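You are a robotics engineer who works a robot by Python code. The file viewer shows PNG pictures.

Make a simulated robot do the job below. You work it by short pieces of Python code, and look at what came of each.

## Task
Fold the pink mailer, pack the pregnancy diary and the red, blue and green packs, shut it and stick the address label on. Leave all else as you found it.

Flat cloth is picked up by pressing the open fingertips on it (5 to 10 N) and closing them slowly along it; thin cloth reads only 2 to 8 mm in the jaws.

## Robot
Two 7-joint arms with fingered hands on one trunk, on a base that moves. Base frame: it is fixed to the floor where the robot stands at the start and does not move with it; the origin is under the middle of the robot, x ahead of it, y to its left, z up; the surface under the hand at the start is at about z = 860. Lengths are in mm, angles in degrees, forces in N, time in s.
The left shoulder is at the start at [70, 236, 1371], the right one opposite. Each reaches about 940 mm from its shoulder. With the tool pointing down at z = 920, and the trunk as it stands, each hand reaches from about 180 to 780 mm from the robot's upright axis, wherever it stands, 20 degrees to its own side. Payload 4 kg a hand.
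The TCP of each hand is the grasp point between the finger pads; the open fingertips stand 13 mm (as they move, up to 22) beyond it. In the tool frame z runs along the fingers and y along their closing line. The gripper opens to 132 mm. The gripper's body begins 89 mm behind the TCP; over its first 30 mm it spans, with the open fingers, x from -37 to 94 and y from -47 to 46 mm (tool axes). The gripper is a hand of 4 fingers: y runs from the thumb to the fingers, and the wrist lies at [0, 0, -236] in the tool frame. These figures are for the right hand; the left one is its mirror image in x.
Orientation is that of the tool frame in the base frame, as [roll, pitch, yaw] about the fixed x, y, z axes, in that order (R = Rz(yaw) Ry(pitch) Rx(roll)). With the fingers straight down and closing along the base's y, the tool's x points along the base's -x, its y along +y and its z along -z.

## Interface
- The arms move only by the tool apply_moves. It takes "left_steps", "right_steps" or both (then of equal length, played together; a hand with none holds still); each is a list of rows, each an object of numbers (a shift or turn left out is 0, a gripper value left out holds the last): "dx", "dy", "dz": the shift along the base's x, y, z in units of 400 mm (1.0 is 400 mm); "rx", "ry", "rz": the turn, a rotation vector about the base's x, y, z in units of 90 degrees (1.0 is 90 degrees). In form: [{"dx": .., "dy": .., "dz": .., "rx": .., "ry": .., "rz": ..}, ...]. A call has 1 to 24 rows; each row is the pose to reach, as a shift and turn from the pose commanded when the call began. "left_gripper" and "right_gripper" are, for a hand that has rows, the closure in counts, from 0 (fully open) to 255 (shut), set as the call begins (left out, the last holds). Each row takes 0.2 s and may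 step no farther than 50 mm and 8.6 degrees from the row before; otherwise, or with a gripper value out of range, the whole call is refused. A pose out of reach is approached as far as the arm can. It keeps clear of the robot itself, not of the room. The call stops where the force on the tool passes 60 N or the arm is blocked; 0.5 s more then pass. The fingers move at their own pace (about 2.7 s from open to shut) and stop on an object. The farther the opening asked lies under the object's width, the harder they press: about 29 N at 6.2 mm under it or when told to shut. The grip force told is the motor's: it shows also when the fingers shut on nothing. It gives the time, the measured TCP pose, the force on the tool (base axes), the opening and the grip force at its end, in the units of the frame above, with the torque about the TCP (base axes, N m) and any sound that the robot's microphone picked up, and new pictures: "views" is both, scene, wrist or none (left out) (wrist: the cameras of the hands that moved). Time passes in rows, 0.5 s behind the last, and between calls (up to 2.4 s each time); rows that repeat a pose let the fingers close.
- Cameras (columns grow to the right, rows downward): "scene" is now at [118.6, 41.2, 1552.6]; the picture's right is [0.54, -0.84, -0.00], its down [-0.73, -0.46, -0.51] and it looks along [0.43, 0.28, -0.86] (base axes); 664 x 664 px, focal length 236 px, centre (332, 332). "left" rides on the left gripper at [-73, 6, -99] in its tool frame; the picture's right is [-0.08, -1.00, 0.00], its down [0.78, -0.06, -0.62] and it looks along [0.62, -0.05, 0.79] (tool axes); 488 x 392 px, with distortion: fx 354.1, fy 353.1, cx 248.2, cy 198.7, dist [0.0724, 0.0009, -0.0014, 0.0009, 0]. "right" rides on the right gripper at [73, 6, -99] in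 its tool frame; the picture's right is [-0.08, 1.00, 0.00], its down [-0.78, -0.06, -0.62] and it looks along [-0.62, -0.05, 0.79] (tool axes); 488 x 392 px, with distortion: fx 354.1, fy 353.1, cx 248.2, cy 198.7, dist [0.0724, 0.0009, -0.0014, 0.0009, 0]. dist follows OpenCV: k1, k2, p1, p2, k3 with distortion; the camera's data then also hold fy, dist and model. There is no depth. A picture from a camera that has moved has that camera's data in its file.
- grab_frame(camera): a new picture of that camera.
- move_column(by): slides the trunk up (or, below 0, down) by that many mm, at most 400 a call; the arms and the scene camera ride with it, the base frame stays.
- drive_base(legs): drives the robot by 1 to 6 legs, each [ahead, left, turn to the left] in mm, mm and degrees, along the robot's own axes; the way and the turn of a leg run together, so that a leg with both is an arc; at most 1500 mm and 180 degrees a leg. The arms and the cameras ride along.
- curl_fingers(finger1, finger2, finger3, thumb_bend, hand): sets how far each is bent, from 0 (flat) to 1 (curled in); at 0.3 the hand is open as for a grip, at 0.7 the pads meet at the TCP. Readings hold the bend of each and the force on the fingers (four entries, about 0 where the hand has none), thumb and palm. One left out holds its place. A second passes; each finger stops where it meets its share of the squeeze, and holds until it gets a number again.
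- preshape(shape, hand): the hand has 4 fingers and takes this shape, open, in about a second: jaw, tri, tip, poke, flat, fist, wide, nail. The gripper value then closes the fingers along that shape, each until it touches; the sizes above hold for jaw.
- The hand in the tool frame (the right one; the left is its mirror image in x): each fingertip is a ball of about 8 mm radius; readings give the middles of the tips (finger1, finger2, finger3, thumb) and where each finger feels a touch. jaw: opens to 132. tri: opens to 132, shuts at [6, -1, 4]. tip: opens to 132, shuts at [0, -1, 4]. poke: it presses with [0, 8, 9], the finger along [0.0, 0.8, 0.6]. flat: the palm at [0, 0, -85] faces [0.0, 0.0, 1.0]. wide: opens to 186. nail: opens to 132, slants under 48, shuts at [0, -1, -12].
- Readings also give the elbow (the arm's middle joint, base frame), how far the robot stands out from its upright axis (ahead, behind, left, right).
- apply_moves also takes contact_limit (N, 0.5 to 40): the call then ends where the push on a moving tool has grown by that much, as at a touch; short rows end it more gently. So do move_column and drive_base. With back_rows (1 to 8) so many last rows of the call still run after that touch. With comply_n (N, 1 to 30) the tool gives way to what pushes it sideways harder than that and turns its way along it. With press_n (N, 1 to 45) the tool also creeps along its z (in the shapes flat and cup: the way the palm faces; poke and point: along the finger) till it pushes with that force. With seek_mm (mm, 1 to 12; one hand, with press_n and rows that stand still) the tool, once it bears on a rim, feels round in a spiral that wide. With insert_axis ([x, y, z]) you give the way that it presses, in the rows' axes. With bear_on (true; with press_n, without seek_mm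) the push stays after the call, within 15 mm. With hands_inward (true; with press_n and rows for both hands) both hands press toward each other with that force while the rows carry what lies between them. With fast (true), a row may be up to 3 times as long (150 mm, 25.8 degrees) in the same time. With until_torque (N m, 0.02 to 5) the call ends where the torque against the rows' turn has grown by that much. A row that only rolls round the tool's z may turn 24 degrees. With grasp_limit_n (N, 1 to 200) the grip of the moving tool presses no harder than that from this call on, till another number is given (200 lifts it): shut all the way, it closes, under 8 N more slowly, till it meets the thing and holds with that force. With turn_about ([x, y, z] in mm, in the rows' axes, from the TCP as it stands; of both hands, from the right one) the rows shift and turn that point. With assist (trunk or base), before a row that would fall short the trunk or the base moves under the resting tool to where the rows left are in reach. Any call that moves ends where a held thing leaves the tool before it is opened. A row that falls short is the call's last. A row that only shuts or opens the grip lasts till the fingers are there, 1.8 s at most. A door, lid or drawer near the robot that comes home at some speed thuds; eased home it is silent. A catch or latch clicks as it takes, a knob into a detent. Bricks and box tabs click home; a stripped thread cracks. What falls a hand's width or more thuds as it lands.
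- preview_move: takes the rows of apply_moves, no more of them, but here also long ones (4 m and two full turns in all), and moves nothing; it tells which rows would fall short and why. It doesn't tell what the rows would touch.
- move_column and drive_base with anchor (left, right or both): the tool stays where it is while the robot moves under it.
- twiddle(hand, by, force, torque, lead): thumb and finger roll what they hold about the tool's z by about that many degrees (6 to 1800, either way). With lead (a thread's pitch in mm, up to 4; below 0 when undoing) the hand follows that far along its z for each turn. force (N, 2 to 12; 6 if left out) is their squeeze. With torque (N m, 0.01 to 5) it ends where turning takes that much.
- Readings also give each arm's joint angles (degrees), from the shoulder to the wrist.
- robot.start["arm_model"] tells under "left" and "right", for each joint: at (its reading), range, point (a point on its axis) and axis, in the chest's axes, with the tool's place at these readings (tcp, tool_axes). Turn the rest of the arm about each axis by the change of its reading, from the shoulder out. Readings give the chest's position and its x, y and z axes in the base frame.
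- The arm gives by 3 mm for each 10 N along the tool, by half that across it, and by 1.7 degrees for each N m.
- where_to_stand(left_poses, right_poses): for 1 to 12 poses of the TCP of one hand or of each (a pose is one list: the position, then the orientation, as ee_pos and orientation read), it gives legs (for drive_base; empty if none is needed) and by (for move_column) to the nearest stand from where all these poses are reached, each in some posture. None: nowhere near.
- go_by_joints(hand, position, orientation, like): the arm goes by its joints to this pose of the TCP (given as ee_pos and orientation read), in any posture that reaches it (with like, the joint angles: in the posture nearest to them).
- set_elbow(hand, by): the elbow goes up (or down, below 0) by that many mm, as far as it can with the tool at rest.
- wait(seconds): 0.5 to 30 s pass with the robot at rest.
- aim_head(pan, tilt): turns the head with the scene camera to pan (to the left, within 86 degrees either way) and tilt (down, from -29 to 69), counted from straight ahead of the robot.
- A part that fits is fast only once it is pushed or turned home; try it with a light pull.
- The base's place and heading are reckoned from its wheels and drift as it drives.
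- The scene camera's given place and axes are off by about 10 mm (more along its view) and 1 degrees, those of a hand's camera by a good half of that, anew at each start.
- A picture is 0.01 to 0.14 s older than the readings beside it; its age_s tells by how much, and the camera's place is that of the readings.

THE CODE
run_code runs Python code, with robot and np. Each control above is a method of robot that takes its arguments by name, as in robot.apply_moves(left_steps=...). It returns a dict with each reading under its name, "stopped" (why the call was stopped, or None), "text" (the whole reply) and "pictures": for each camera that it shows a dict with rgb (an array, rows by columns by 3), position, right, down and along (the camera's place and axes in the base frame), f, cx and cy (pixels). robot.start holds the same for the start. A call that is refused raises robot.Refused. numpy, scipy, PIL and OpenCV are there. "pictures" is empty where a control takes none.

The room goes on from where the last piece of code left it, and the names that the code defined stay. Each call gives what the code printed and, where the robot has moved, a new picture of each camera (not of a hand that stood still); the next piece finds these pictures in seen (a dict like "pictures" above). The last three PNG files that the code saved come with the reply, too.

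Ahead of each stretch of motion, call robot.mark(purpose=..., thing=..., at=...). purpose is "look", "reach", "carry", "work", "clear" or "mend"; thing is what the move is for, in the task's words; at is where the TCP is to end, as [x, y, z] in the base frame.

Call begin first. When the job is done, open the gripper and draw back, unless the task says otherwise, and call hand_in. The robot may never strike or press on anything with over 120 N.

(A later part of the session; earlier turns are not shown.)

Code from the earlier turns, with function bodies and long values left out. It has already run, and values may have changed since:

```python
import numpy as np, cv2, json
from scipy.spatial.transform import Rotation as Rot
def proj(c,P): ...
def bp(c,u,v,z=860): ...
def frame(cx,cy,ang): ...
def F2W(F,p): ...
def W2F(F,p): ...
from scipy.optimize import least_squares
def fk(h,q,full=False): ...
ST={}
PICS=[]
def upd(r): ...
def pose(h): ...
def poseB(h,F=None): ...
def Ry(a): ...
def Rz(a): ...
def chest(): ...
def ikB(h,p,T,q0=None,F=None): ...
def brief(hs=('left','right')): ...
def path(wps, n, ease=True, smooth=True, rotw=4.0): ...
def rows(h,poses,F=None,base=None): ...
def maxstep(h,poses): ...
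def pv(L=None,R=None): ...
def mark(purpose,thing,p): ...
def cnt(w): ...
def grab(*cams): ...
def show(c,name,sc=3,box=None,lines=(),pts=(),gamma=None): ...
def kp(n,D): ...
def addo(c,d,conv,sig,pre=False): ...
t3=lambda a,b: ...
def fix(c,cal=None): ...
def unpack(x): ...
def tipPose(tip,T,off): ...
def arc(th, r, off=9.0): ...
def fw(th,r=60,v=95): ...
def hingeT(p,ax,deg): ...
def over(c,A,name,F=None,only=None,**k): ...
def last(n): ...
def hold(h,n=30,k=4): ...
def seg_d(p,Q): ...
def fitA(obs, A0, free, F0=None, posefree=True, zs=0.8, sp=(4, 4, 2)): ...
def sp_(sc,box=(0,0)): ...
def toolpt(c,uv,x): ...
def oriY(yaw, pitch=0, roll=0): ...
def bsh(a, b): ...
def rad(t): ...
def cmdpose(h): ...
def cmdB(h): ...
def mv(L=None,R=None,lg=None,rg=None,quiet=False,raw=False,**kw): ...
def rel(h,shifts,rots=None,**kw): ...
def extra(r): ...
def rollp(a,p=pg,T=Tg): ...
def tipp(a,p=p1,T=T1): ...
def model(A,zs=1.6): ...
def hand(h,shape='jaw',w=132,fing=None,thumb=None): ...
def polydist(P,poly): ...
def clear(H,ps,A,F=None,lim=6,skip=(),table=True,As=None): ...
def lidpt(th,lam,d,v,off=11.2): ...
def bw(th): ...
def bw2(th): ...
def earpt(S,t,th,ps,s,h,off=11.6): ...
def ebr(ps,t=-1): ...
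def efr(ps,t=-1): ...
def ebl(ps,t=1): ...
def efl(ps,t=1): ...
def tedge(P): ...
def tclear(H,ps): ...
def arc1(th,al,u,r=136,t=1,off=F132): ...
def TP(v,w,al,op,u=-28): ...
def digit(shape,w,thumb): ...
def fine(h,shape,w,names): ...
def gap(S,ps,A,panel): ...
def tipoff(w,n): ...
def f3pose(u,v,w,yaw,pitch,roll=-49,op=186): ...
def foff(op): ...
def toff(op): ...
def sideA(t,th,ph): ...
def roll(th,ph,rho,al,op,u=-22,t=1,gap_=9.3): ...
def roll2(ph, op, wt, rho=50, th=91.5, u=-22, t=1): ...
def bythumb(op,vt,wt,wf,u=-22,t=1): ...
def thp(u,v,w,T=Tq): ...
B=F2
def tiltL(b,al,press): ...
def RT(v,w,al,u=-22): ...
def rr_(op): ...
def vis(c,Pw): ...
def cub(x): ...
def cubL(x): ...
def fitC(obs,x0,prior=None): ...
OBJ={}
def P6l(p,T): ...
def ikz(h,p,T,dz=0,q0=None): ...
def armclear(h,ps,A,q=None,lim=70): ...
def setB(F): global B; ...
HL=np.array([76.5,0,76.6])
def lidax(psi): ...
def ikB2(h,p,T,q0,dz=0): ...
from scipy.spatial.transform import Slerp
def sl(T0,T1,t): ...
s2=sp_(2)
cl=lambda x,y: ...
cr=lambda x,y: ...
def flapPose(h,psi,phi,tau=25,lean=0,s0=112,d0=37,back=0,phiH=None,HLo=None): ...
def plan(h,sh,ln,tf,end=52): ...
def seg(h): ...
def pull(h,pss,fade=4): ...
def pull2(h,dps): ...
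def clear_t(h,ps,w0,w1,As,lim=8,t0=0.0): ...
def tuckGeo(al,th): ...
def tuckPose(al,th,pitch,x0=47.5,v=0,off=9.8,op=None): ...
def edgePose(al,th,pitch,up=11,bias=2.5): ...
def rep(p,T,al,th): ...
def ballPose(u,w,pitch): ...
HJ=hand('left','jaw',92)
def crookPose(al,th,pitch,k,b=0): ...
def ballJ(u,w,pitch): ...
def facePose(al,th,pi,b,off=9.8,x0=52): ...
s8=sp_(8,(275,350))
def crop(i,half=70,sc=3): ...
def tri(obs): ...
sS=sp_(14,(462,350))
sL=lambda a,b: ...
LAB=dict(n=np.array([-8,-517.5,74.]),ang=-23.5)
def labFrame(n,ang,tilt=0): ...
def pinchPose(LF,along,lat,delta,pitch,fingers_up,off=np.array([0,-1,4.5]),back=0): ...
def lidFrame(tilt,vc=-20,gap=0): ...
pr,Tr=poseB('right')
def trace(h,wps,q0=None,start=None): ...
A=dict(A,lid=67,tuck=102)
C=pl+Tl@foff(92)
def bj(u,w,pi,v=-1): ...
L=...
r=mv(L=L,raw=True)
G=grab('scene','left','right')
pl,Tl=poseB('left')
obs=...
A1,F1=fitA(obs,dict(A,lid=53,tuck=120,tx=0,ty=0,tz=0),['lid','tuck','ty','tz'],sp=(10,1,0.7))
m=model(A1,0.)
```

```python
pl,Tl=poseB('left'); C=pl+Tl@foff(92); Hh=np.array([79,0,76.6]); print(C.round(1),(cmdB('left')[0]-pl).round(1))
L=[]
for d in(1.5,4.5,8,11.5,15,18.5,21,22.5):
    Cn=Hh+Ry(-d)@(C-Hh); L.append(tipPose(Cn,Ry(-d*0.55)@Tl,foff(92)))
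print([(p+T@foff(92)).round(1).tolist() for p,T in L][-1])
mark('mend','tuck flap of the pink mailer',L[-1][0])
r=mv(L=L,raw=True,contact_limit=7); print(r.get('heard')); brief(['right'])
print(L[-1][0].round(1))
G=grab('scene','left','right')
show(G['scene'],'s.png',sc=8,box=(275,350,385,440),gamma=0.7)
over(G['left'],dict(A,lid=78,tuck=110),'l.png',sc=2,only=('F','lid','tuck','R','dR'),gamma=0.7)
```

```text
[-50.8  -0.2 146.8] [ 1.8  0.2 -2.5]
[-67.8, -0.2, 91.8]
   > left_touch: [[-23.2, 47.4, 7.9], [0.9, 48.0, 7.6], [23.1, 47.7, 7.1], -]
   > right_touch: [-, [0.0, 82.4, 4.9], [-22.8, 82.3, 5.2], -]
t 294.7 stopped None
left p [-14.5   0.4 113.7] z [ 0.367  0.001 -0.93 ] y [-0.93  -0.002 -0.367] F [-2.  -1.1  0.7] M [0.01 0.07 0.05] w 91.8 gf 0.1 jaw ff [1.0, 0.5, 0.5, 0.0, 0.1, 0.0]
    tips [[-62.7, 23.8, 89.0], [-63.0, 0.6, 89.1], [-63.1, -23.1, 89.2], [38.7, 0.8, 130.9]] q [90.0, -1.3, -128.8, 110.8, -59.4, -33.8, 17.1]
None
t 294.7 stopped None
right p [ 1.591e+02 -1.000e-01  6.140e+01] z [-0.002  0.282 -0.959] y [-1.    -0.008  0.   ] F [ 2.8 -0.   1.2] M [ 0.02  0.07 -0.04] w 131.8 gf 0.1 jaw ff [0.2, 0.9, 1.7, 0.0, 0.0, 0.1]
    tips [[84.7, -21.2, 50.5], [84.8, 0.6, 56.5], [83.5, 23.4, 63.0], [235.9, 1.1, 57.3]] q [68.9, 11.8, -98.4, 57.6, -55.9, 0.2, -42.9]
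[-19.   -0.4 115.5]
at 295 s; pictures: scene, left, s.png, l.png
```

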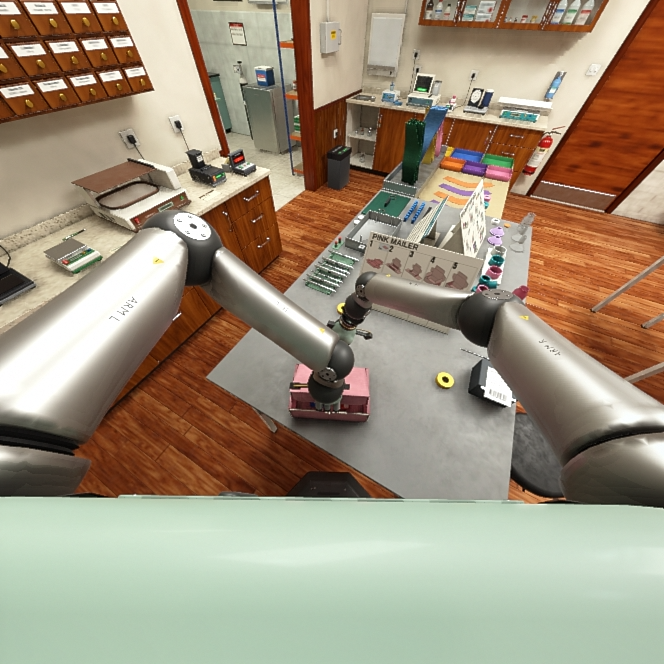

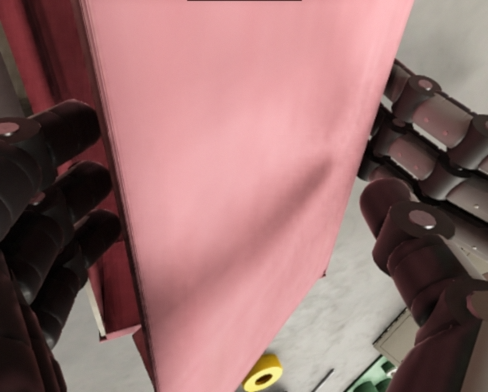

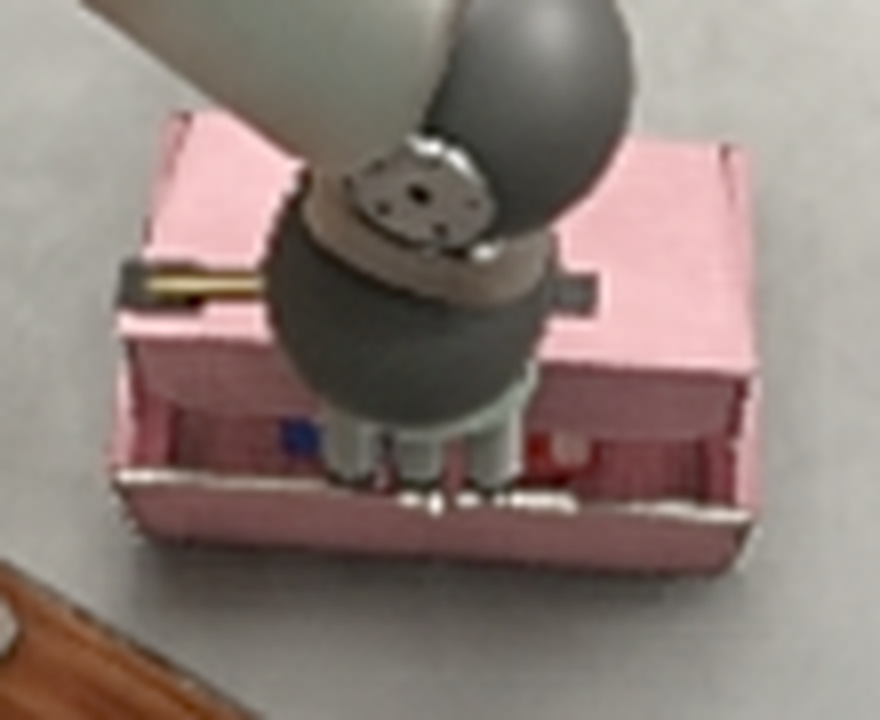

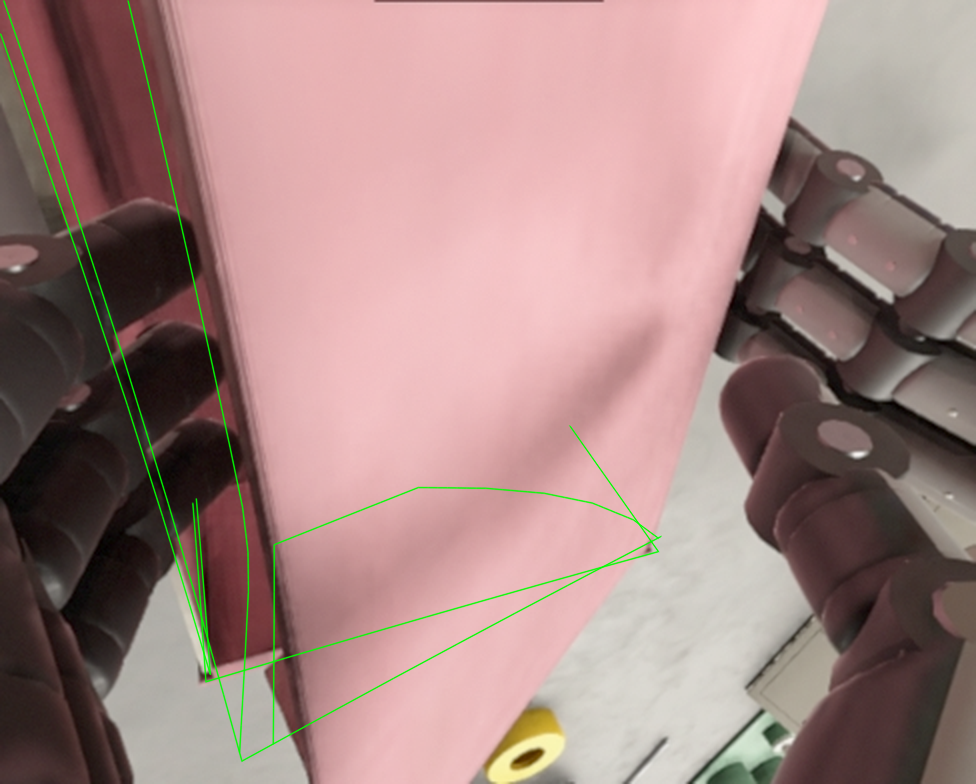

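```python
obs=[(G['left'],'lid',(1,2),s2(172,20),1.2),(G['left'],'lid',(1,2),s2(313,740),1.2),(G['left'],'lid',(2,3),s2(530,720),0.),
     (G['left'],'lid',3,s2(649,548),0.8),(G['left'],'F',1,s2(203,673),1.0),
     (G['scene'],'lid',(1,2),s8(640,366),0.),(G['scene'],'lid',(1,2),s8(220,338),0.),(G['scene'],'F',1,s8(750,516),1.2),(G['scene'],'F',2,s8(116,476),1.2),
     (G['scene'],'tuck',(3,4),s8(640,441),0.),(G['scene'],'tuck',(3,4),s8(250,417),0.)]
A1,F1=fitA(obs,dict(A,lid=61,tuck=118),['lid','tuck'],sp=(10,1,0.7))
m=model(A1,0.); print('tip',m['tuck'][3].round(1),'hinge',m['tuck'][0].round(1))
Fn=frame(*F2W(B,[W2F(B,F1['o'])[0],0,0])[:2],B['ang']); Fn['o'][2]=B['o'][2]; setB(Fn); A=dict(A1)
mark('mend','lid of the pink mailer',poseB('left')[0])
r=upd(robot.curl_fingers(hand='left',thumb_bend=0.535)); extra(r); brief(['left'])
print(ST['left_fingertips'],ST['left_bend'])
pl,Tl=poseB('left'); th_=pl+Tl@np.array(ST['left_fingertips'][3]); s_,n=lidax(A['lid']); print('thumb s %.0f gap %.1f'%((th_-HL)@s_,-(th_-HL)@n-11.8))
```

```text
pose [-2.6 -0.9  0.5] {'lid': np.float64(58.6), 'tuck': np.float64(120.3)} res [ 0.3 -0.4  1.7  3.4 -3.3 -0.1  2.2  0.4  0.   0.   1.2 -0.4  0.8 -0.1
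  0.1]
tip [-54.   88.   87.5] hinge [-52.7 106.5 154.5]
   > left_mean force: [-1.53, -1.22, 1.28]
   > left_touch: [[-22.6, 47.6, 8.6], [-0.1, 47.6, 7.8], [23.6, 47.4, 7.9], -]
   > right_mean force: [2.09, 1.55, 0.63]
   > right_touch: [-, -, [-22.4, 82.0, 5.2], -]
t 295.9 stopped None
left p [-12.1   0.  113.2] z [ 0.367  0.001 -0.93 ] y [-0.93  -0.002 -0.367] F [-2.6 -0.5  1.1] M [ 0.02  0.11 -0.02] w 79.8 gf 0.9 fingers ff [1.0, 0.6, 0.4, 0.0, 0.0, 0.1]
    tips [[-60.4, 23.4, 88.5], [-60.7, 0.2, 88.6], [-60.8, -23.5, 88.7], [24.7, 0.3, 124.1]] q [90.0, -1.4, -128.8, 110.7, -59.3, -33.8, 17.0]
[[-23.5, 53.9, 5.3], [-0.3, 54.2, 5.1], [23.4, 54.3, 4.9], [-0.2, -38.3, 3.4]] [0.42, 0.42, 0.42, 0.52]
thumb s 69 gap 1.8
at 296 s; pictures: scene, left
```

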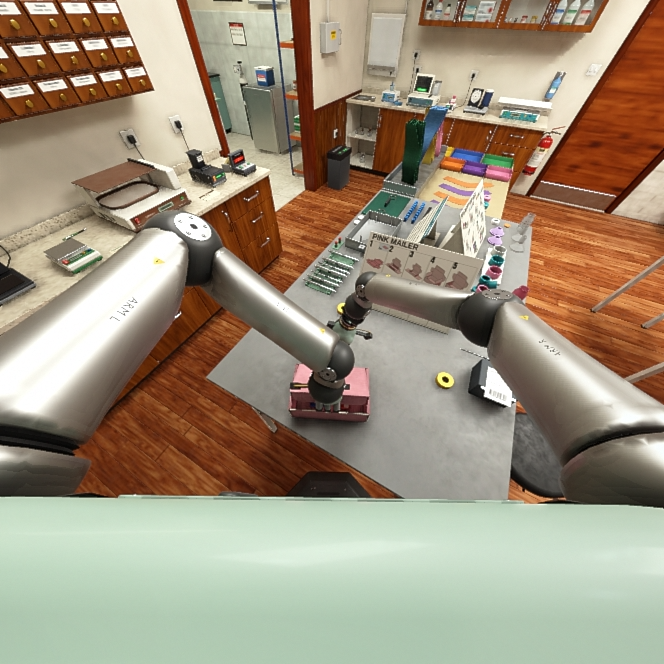

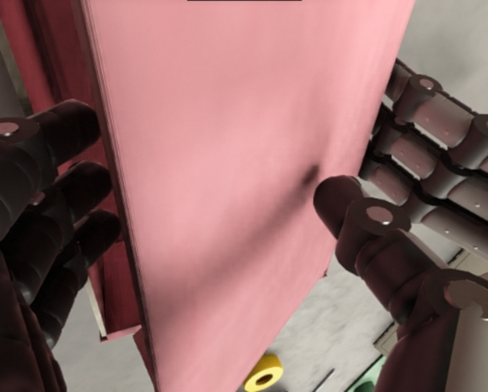

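```python
TOc=np.array([0,-36.3,3.4]); FOc=np.array([0,54.1,5.1]); D=np.linalg.norm(TOc-FOc); a0=np.degrees(np.arctan2(1.7,90.4))
def thumbPose(al,wb,s0=70.5):
    s_,n=lidax(90-al); th=HL+s0*s_-11.8*n
    el=np.degrees(np.arcsin((th[2]-wb)/D)); return tipPose(th,oriY(180,-(el-a0),0),TOc)
pl,Tl=poseB('left'); print(pl.round(1),thumbPose(31.4,88.6)[0].round(1),thumbPose(31.4,88.6)[1][:,2].round(3))
als=[29.5,26.5,23,19,15,11,7,3.5,1,-0.5]
L=[thumbPose(a,89) for a in als]
print([(p+T@FOc).round(1)[[0,2]].tolist() for p,T in L],maxstep('left',L))
mark('work','lid of the pink mailer',L[-1][0])
r=mv(L=L,raw=True,contact_limit=20); print(r.get('heard')); brief(['right'])
print(L[-1][0].round(1))
G=grab('scene','left','right')
show(G['scene'],'s.png',sc=8,box=(275,350,385,440),gamma=0.7)
over(G['left'],dict(A,lid=88,tuck=90),'l.png',sc=2,only=('F','lid','R'),gamma=0.9)
```

```text
[-12.1   0.  113.2] [-12.5   0.  113.2] [ 0.368 -0.    -0.93 ]
[[-63.4, 89.0], [-66.8, 89.0], [-70.4, 89.0], [-74.1, 89.0], [-77.3, 89.0], [-80.0, 89.0], [-82.1, 89.0], [-83.5, 89.0], [-84.2, 89.0], [-84.5, 89.0]] (np.float64(3.776366436463816), np.float64(3.0181372524093866))
   > left_touch: [[-22.4, 45.6, 5.2], -, -, -]
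   > stopped in row 10 (left hand): the held thing left the tool; the commanded pose is now the measured one
t 298.3 stopped stopped in row 10 (left hand): the held thing left the tool; the commanded pose is now the measured one
left p [-30.    0.2  96. ] z [ 0.01  -0.002 -1.   ] y [-1.    -0.004 -0.01 ] F [-0.4 -0.2  0.3] M [-0.02  0.02 -0.03] w 90.4 gf 0.2 fingers ff [0.3, 0.0, 0.1, 0.0, 0.0, 0.0]
    tips [[-83.0, 22.4, 91.0], [-84.2, 0.2, 90.3], [-84.1, -23.3, 90.7], [19.5, 0.4, 92.7]] q [89.3, 3.3, -125.7, 101.6, -54.9, -8.3, 2.9]
None
t 298.3 stopped stopped in row 10 (left hand): the held thing left the tool; the commanded pose is now the measured one
right p [160.7   0.6  60. ] z [-0.002  0.281 -0.96 ] y [-1.    -0.012 -0.002] F [-0.3  0.1 -0.4] M [-0.03 -0.    0.04] w 131.8 gf 0.0 jaw ff [0.1, 0.1, 0.1, 0.0, 0.0, 0.0]
    tips [[86.5, -21.3, 48.4], [87.2, 2.0, 54.4], [87.1, 23.2, 62.0], [237.5, 2.1, 56.0]] q [69.2, 12.1, -98.2, 58.5, -56.2, 0.0, -42.6]
[-30.3   0.   92.4]
at 298 s; pictures: scene, left, s.png, l.png
```

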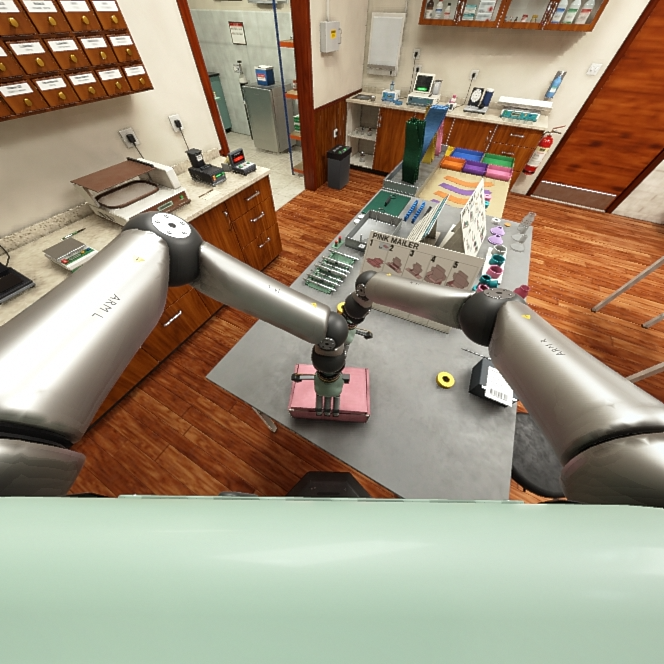

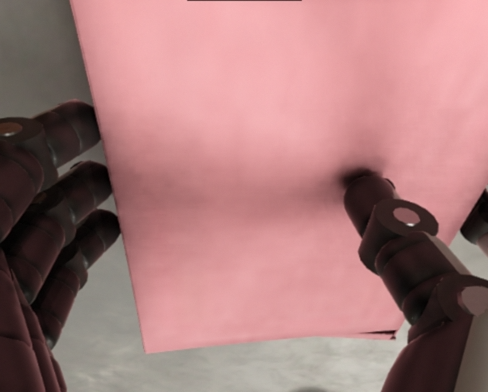

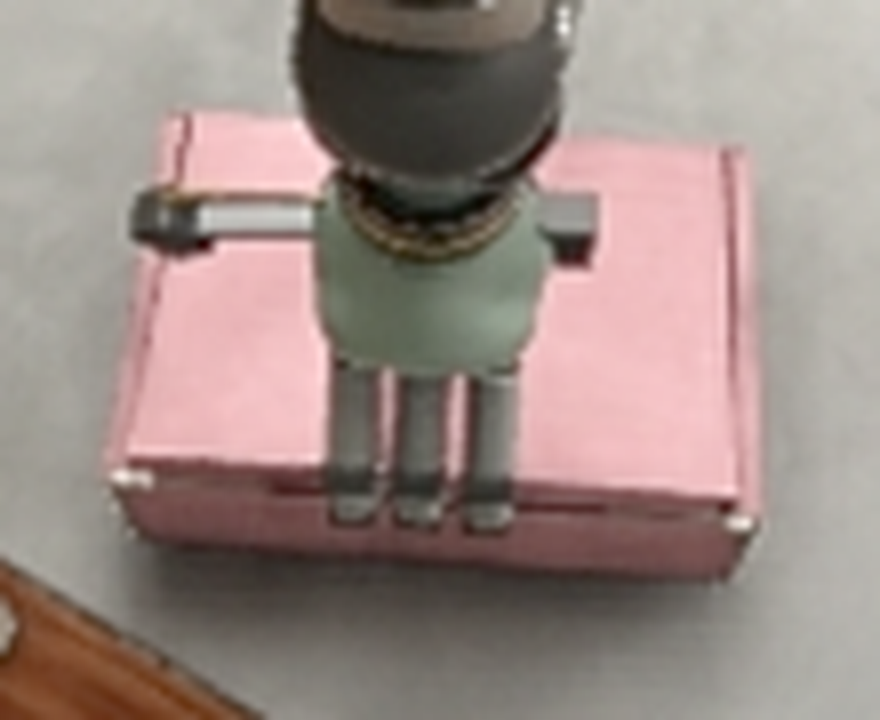

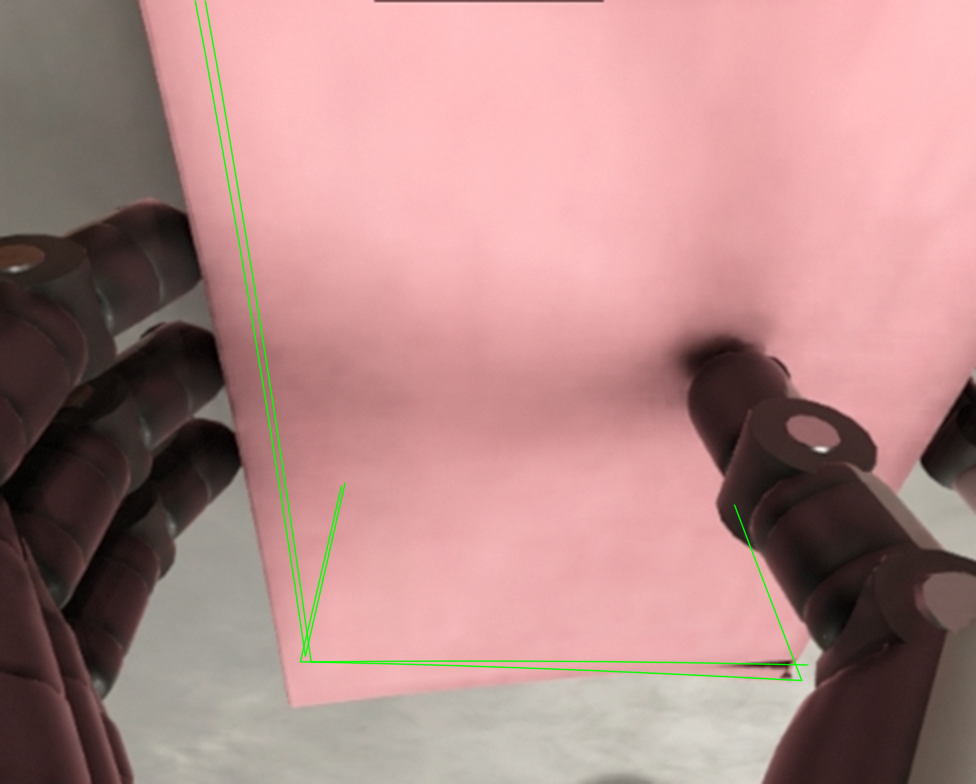

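```python
obs=[(G['left'],'lid',2,s2(291,707),0.5),(G['left'],'lid',(1,2),s2(143,20),1.0),(G['left'],'lid',(1,2),s2(238,430),1.0),(G['left'],'lid',(2,3),s2(500,686),0.),
     (G['left'],'lid',3,s2(792,664),0.8),
     (G['scene'],'lid',2,s8(735,500),0.),(G['scene'],'lid',1,s8(126,458),0.),(G['scene'],'F',1,s8(750,524),1.2),(G['scene'],'F',2,s8(114,479),1.2)]
A1,F1=fitA(obs,dict(A,lid=84,tuck=93),['lid'],sp=(10,2,1))
setB(F1); A=dict(A1); 
for nm,uv in(('FL',(365,218)),('FR',(718,350)),('NR',(682,790)),('NL',(303,630))): LAB[nm]=W2F(B,bp(fix(PICS[216]),*sS(*uv),861+74))
LAB['n']=(LAB['NL']+LAB['NR'])/2; d=(LAB['FL']+LAB['FR'])/2-LAB['n']; LAB['ang']=np.degrees(np.arctan2(d[1],d[0])); print(LAB['n'].round(1),LAB['ang'].round(1),np.linalg.norm(d).round(1))
LF=labFrame(LAB['n'],LAB['ang']); DL=22
pre=pinchPose(LF,13,0,DL,14,True,back=55); pr,Tr=poseB('right')
# natural way: interpolate joints
w1=(pr+[14,-25,75],Tr); q1,_,_=ikB('right',*w1)
o,_,_=trace('right',[w1,(np.array([20,-400,200.]),sl(Tr,pre[1],0.5)),pre]); q2=np.array(o[-1],float); print(q1.round(),q2)
c_,C_=chest()
def fkB(h,q):
    p,T=fk(h,q); return W2F(B,c_+C_@p),B['R'].T@C_@T
for t in np.linspace(0,1,7):
    p,T=fkB('right',q1*(1-t)+q2*t); print(p.round(),T[:,2].round(2),T[:,1].round(2))
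print(Rot.from_matrix(pre[1]@Tr.T).as_rotvec(degrees=True).round())
```

```text
pose [-4.5 -0.4  0.3] {'lid': np.float64(83.5)} res [-0.2 -0.4  0.5 -0.5 -1.1  1.4  0.8  0.3 -0.1 -0.3 -0.   0.1  1.8 -1.2
  2. ]
[  -4.  -517.1   74. ] -23.9 117.6
[ 76.  18. -95.  66. -63.   2. -40.] [ -5.  68. -89.  84.  81.  -7.  76.]
[179. -25. 135.] [ 0.    0.28 -0.96] [-1.   -0.01 -0.  ]
[176. -27.  53.] [ 0.14  0.5  -0.86] [-0.88  0.46  0.13]
[165. -72.  -5.] [ 0.34  0.58 -0.74] [-0.52  0.77  0.36]
[ 138. -160.  -39.] [ 0.57  0.52 -0.63] [-0.09  0.81  0.59]
[  89. -277.  -40.] [ 0.76  0.36 -0.53] [0.25 0.6  0.76]
[  21. -403.    1.] [ 0.9   0.16 -0.41] [0.36 0.28 0.89]
[ -56. -517.   85.] [ 0.97 -0.03 -0.25] [ 0.25 -0.02  0.97]
[ 105.   18. -135.]
at 298 s; pictures: none, as the robot has not moved
```

```python
pl,Tl=poseB('left'); C=pl+Tl@FOc; print(C.round(1))
def bl(u,w,pi,v=0,op=92): return tipPose([u,v,w],oriY(180,-pi,0),np.array([0,54.1,5.1]))
Lh=[bl(C[0]-3,C[2]+3,2),bl(C[0]-2,104,5),bl(-73,110,8),bl(-61,107,10),bl(-57.5,101,10),bl(-58,95,10),bl(-58.5,90,10),bl(-58.5,86.5,10),bl(-58.5,85,10),bl(-58.5,85,10)]
Lw=path([Lh[-1],bl(-56,105,10),bl(-15,140,10,v=-8),bl(45,150,10,v=-18)],10)
L=Lh+Lw
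Ts=[fkB('right',q1*(1-t)+q2*t)[1] for t in(0.12,0.36,0.62,0.86)]
Rw=[(pr+[14,-22,62],sl(Tr,Ts[0],0.6)),(np.array([160,-150,185.]),Ts[1]),(np.array([75,-320,195.]),Ts[2]),(np.array([-30,-462,150.]),Ts[3]),pre]
R=path([(pr,Tr)]+Rw,24); print(maxstep('left',L),maxstep('right',R))
HJ2=hand('left','jaw',92,thumb=digit('jaw',80,True)); clear(HJ2,Lh[:5],A,lim=4)
def boxdist(P,x):
    Q=(P-np.array([x[0],x[1],0]))@Rz(x[2]); d=np.abs(Q-[0,0,x[5]/2])-np.array([x[3],x[4],x[5]])/2
    return np.linalg.norm(np.maximum(d,0),axis=1)+np.minimum(d.max(1),0)
lc=LAB['n']+Rz(LAB['ang'])@[59,0,0]
OB={'disp':OBJ['disp'],'label':[lc[0],lc[1],LAB['ang'],118,78,75],'ring':[80,-402,0,64,64,22],'box':[0,0,0,157,245,95]}
def obsclear(h,ps,w0,w1=None,lim=25,skip=()):
    for i,(p,T) in enumerate(ps):
        w=w0 if w1 is None else w0+np.sign(w1-w0)*min(abs(w1-w0),49*0.2*(i+1))
        S,N=hand(h,'jaw',w); P=p+S[:,:3]@T.T; out=[]
        for n,x in OB.items():
            if n in skip: continue
            d=boxdist(P,x)-S[:,3]; k=d.argmin()
            if d[k]<lim: out.append('%s:%s %.0f'%(n,N[k],d[k]))
        d=P[:,2]-S[:,3]; k=d.argmin()
        if d[k]<lim: out.append('table:%s %.0f'%(N[k],d[k]))
        if out: print(i,p.round().tolist(),out)
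obsclear('right',R,132,34)
SR,NR=hand('right','jaw',100); Lp=L+[L[-1]]*4
print([int((np.linalg.norm((a[0]+HJ2[0][:,:3]@a[1].T)[:,None]-(b[0]+SR[:,:3]@b[1].T)[None],axis=2)-HJ2[0][:,3][:,None]-SR[:,3][None]).min()) for a,b in zip(Lp,R)])
pv(L=Lp,R=R)
```

```text
[-79.6   0.8  90.3]
(np.float64(19.13051833640981), np.float64(3.0000000000000004)) (np.float64(43.74305251072771), np.float64(10.127165904707477))
0 [-29.0, -0.0, 100.0] ['lid:f1tip 2', 'tuck:f1tip 1']
1 [-28.0, -0.0, 114.0] []
2 [-20.0, -0.0, 123.0] []
3 [-9.0, -0.0, 121.0] []
4 [-5.0, -0.0, 115.0] ['lid:f3tip -0']
0 [166.0, -1.0, 64.0] ['box:f1m 10']
1 [170.0, -4.0, 77.0] ['box:f1m 15']
2 [175.0, -10.0, 97.0] ['box:f1m 24']
[64, 68, 66, 58, 58, 64, 72, 83, 98, 111, 127, 146, 163, 181, 204, 232, 266, 304, 344, 378, 397, 406, 412, 414]
every row is in reach
left fingertips at the last pose, as now bent (base frame): [[314.0, 375.0, 1013.0], [328.0, 356.0, 1013.0], [341.0, 338.0, 1013.0], [408.0, 420.0, 1033.0]]
right fingertips at the last pose, as now bent (base frame): [[568.0, -66.0, 1021.0], [583.0, -84.0, 1021.0], [596.0, -103.0, 1021.0], [552.0, -106.0, 876.0]]
at 298 s; pictures: scene
```

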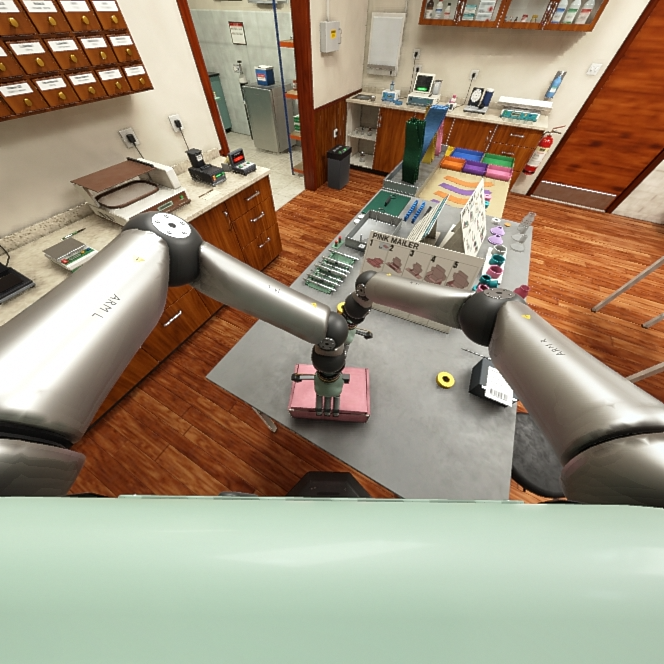

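```python
pre2=pinchPose(LF,13,0,DL,27,True,back=75); print(pre2[0].round())
Ts=[fkB('right',q1*(1-t)+q2*t)[1] for t in(0.25,0.55)]
Pp=[p for p,T in path([(pr,Tr),(pr+[14,-22,62],Tr),(np.array([160,-150,185.]),Tr),(np.array([70,-320,195.]),Tr),(np.array([-35,-462,155.]),Tr),(pre2[0],Tr)],24)]
Rk=Rot.from_matrix([Tr,Ts[0],Ts[1],pre2[1]]); sk=np.r_[0,np.cumsum([(Rk[i+1]*Rk[i].inv()).magnitude() for i in range(3)])]; print(np.degrees(sk))
wv=np.r_[0.25,0.55,0.85,np.ones(18),0.85,0.55,0.25]; tt=np.cumsum(wv)/wv.sum()*sk[-1]
R=list(zip(Pp,Slerp(sk,Rk)(np.clip(tt,0,sk[-1])).as_matrix())); print(maxstep('right',R))
obsclear('right',R,132,34)
t=robot.preview_move(left_steps=rows('left',Lp,base=pose('left')),right_steps=rows('right',R,base=pose('right')))['text']; print(t[:300])
```

```text
[ -62. -520.  111.]
[  0.          49.93839618 107.58767076 174.01744236]
(np.float64(39.16528209166043), np.float64(8.169832974437076))
0 [166.0, -1.0, 64.0] ['box:f1m 9']
1 [169.0, -3.0, 74.0] ['box:f1m 14']
2 [174.0, -7.0, 91.0] ['box:f1m 20']
every row is in reach
left fingertips at the last pose, as now bent (base frame): [[314.0, 375.0, 1013.0], [328.0, 356.0, 1013.0], [341.0, 338.0, 1013.0], [408.0, 420.0, 1033.0]]
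right fingertips at the last pose, as now bent (base frame): [[570.0, -64.0, 1036.0], [585.0, -82.0, 1035.0], [598.0, -10
at 298 s; pictures: scene
```

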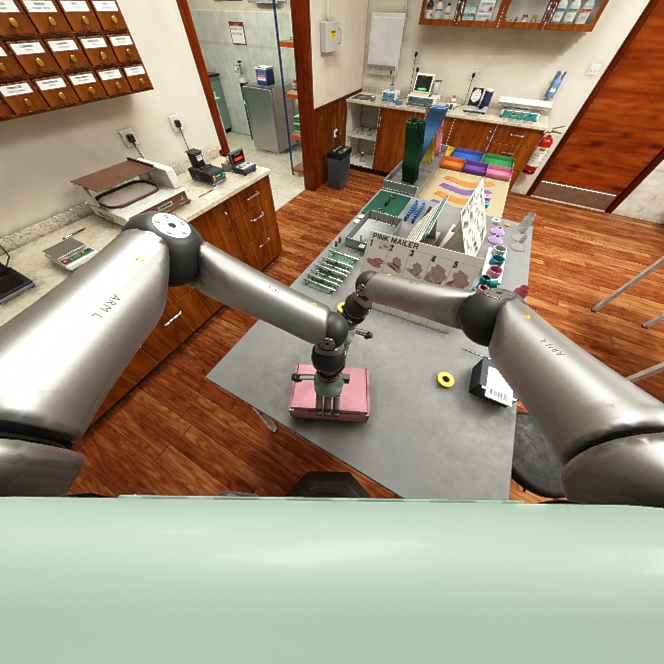

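```python
mark('work','lid of the pink mailer',Lh[-1][0])
r=mv(L=Lp,R=R,raw=True,lg=cnt(92),rg=cnt(34)); print(r.get('heard'))
G=grab('scene','left','right')
show(G['scene'],'s.png',sc=8,box=(275,350,385,440),gamma=0.9)
over(G['left'],dict(A,lid=90,tuck=90),'l.png',sc=2,only=('F','lid','R'),gamma=1.0)
show(fix(G['right']),'r.png',sc=2,lines=[F2W(B,np.array([LAB[k] for k in('NL','FL','FR','NR','NL')]))]+cubL(OBJ['disp']))
```

```text
t 304.3 stopped None
left p [ 97.5 -17.1 166. ] z [ 0.177 -0.001 -0.984] y [-0.984  0.003 -0.177] F [0.9 0.6 0. ] M [ 0.01  0.02 -0.02] w 90.3 gf 0.1 jaw ff [0.0, 0.0, 0.1, 0.1, 0.0, 0.0]
    tips [[45.4, 6.1, 151.5], [45.1, -16.6, 151.4], [45.1, -39.9, 150.9], [152.8, -17.7, 172.2]] q [96.2, 1.5, -122.2, 90.2, -56.9, -4.2, -4.7]
right p [ -62.1 -519.   108.7] z [ 0.891 -0.033 -0.452] y [ 0.452 -0.017  0.892] F [-0.4 -0.7  0.1] M [-0.01 -0.    0.  ] w 35.0 gf 0.1 jaw ff [0.0, 0.0, 0.0, 0.0, 0.0, 0.1]
    tips [[-45.8, -496.2, 128.8], [-46.3, -519.2, 128.6], [-47.4, -543.1, 128.6], [-72.2, -518.6, 82.6]] q [4.0, 81.7, -97.9, 102.1, 70.1, -13.3, 73.5]
None
at 304 s; pictures: scene, right, left, s.png, l.png, r.png
```

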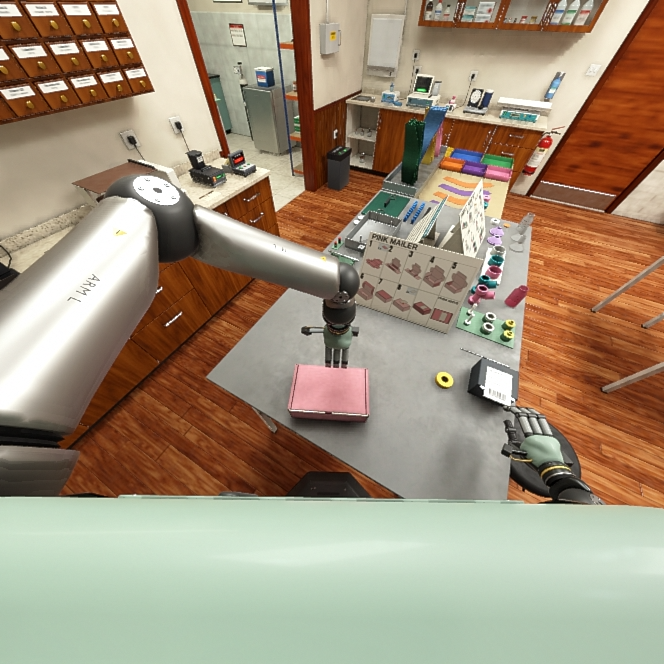

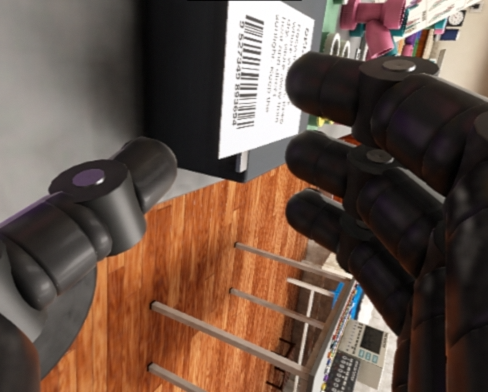

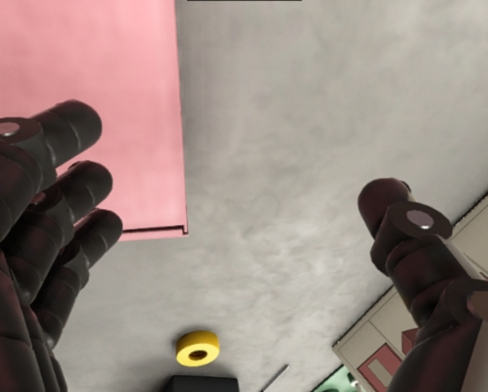

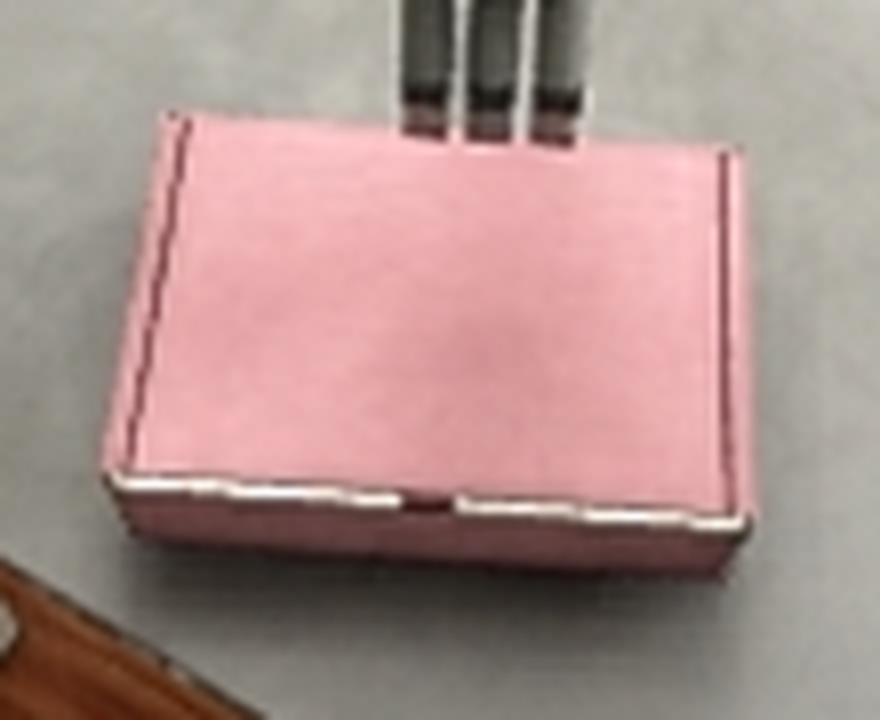

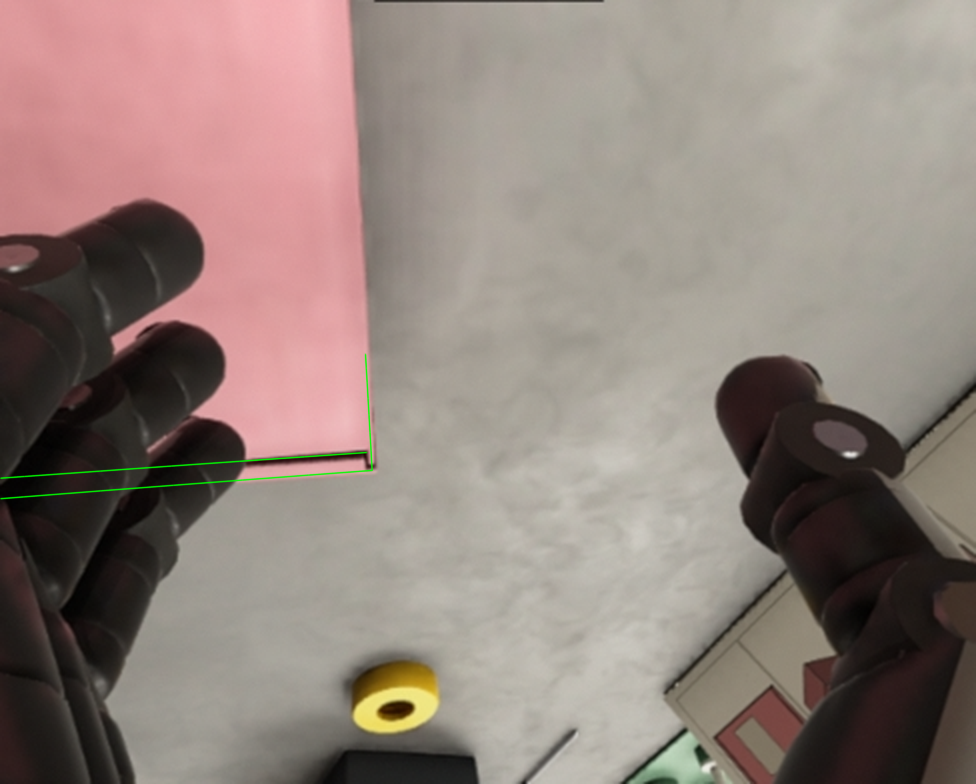

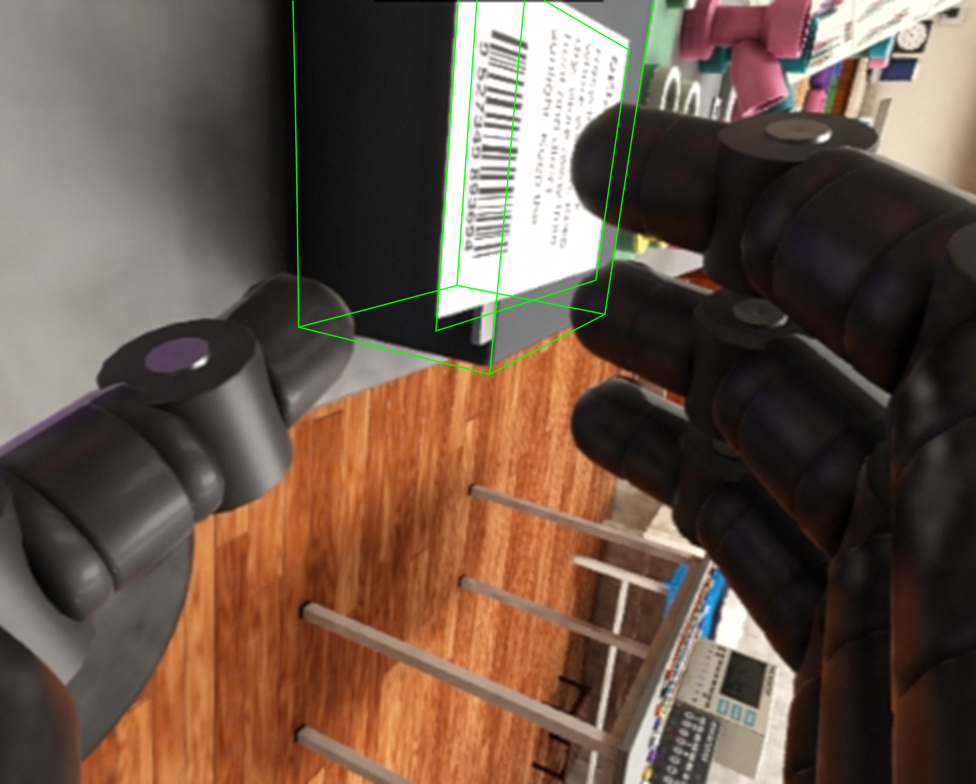

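```python
def labC(x):
    u,v,w,a,Ll,Ww,tl=x; R=Rz(a)@Ry(tl); return np.array([[u,v,w]+R@p for p in([0,Ww/2,0],[Ll,Ww/2,0],[Ll,-Ww/2,0],[0,-Ww/2,0])])
def fitL(obs,x0,pr):
    x0=np.array(x0,float)
    def rs(x):
        P=F2W(B,labC(x)); r=[]
        for c,i,uv in obs:
            cc=fix(c); w=1. if c['name']=='scene' else 0.7
            if isinstance(i,int): r+=list(w*(proj(cc,P[i])-uv))
            else: r.append(w*seg_d(np.array(uv,float),proj(cc,np.linspace(P[i[0]],P[i[1]],12))))
        return np.r_[r,(x-x0)/np.array(pr)]
    so=least_squares(rs,x0,loss='soft_l1'); print(so.x.round(1),so.fun[:-7].round(1)); return so.x
obs=[(G['right'],3,s2(437,317)),(G['right'],1,s2(628,42)),(G['right'],(0,3),s2(458,10)),(G['right'],(2,3),s2(560,286)),(G['right'],(0,1),s2(565,5)),(G['right'],(1,2),s2(600,250)),
     (PICS[216],0,sS(303,630)),(PICS[216],1,sS(365,218)),(PICS[216],2,sS(718,350)),(PICS[216],3,sS(682,790))]
XL=fitL(obs,[*LAB['n'],LAB['ang'],117.6,77,0],[6,6,4,2,3,3,0.3])
c=fix(G['right']); R_=Rz(XL[3])
for uv in((472,335),(492,340),(474,310),(494,305)): print(((W2F(B,bp(c,*s2(*uv),861+XL[2]-1.5))-XL[:3])@R_).round(1))
show(c,'r.png',sc=4,box=(190,0,340,200),lines=[F2W(B,labC(XL)[[0,1,2,3,0]])],gamma=0.7)
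```

```text
[  -3.7 -514.9   74.6  -23.9  116.4   77.1   -0. ] [-0.2  1.2  0.8  0.8  0.1 -0.9  0.2 -0.4 -0.4 -0.2 -0.4 -0.1 -0.9  0.2
 -0.9 -0.2]
[ 22.2 -46.5  -1.5]
[ 35.  -50.3  -1.5]
[ 22.  -39.5  -1.5]
[ 34.  -39.8  -1.5]
at 304 s; pictures: r.png
```

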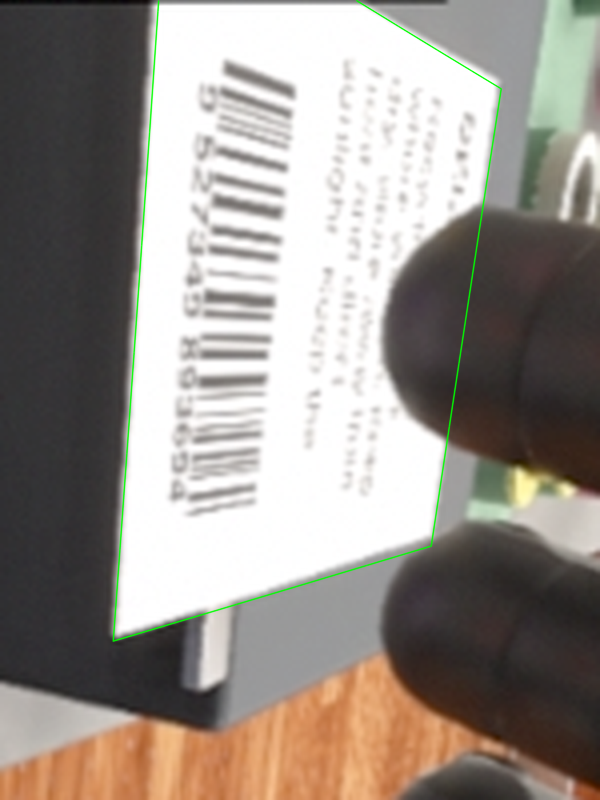

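```python
LF=labFrame(XL[:3],XL[3]); DL=20
g=pinchPose(LF,13.5,0,DL,4,True,off=np.array([0,-1.5,4.5])); pr,Tr=poseB('right')
w1=pinchPose(LF,13.5,0,DL,9,True,off=np.array([0,-1.5,4.5]),back=38); w1=(w1[0]+[0,0,-2],w1[1])
w2=pinchPose(LF,13.5,0,DL,5,True,off=np.array([0,-1.5,4.5]),back=18); w2=(w2[0]+[0,0,-1],w2[1])
R=path([(pr,Tr),w1,w2,g],9); print(maxstep('right',R),g[0].round(1))
lc=XL[:3]+Rz(XL[3])@[58,0,0]
S,N=hand('right','jaw',24); LP=labC(XL)
for p,T in R:
    P=p+S[:,:3]@T.T; d=polydist(P,LP)-S[:,3]; print(p.round(),N[d.argmin()],d.min().round(),'disp',(boxdist(P,OBJ['disp'])-S[:,3]).min().round(),'table',(P[:,2]-S[:,3]).min().round())
t=robot.preview_move(right_steps=rows('right',R,base=pose('right')))['text']; print(t[:100])
if t.startswith('every row'):
    mark('reach','address label',g[0])
    r=mv(R=R,raw=True,rg=cnt(24))
    G=grab('scene','right')
    show(fix(G['right']),'r.png',sc=2,lines=[F2W(B,labC(XL)[[0,1,2,3,0]])],gamma=0.7)
```

```text
(np.float64(16.604718860945905), np.float64(3.905416814863978)) [   4.3 -520.    76.4]
[ -62. -519.  107.] thtip 48.0 disp 76.0 table 71.0
[ -60. -518.  101.] f3tip 45.0 disp 73.0 table 63.0
[ -55. -518.   94.] f3tip 38.0 disp 66.0 table 52.0
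[ -48. -518.   88.] f3tip 30.0 disp 59.0 table 42.0
[ -39. -518.   83.] f3tip 23.0 disp 51.0 table 34.0
[ -28. -518.   79.] thtip 16.0 disp 42.0 table 27.0
[ -11. -519.   77.] thtip 10.0 disp 29.0 table 22.0
[   0. -520.   76.] thtip 10.0 disp 18.0 table 21.0
[   4. -520.   76.] thtip 10.0 disp 14.0 table 21.0
every row is in reach
right fingertips at the last pose, as now bent (base frame): [[599.0, -42.0, 9
t 306.5 stopped None
right p [   3.  -521.3   77.8] z [ 0.995 -0.066 -0.073] y [ 0.073 -0.005  0.997] F [-0.3 -0.4 -0.2] M [-0.02  0.01  0.  ] w 23.2 gf 0.0 jaw ff [0.0, 0.0, 0.1, 0.1, 0.1, 0.1]
    tips [[11.2, -498.8, 97.5], [9.8, -521.5, 97.8], [7.4, -544.0, 97.3], [5.2, -522.5, 56.8]] q [-6.5, 56.2, -74.8, 68.3, 79.8, -0.6, 77.9]
at 307 s; pictures: scene, right, r.png
```

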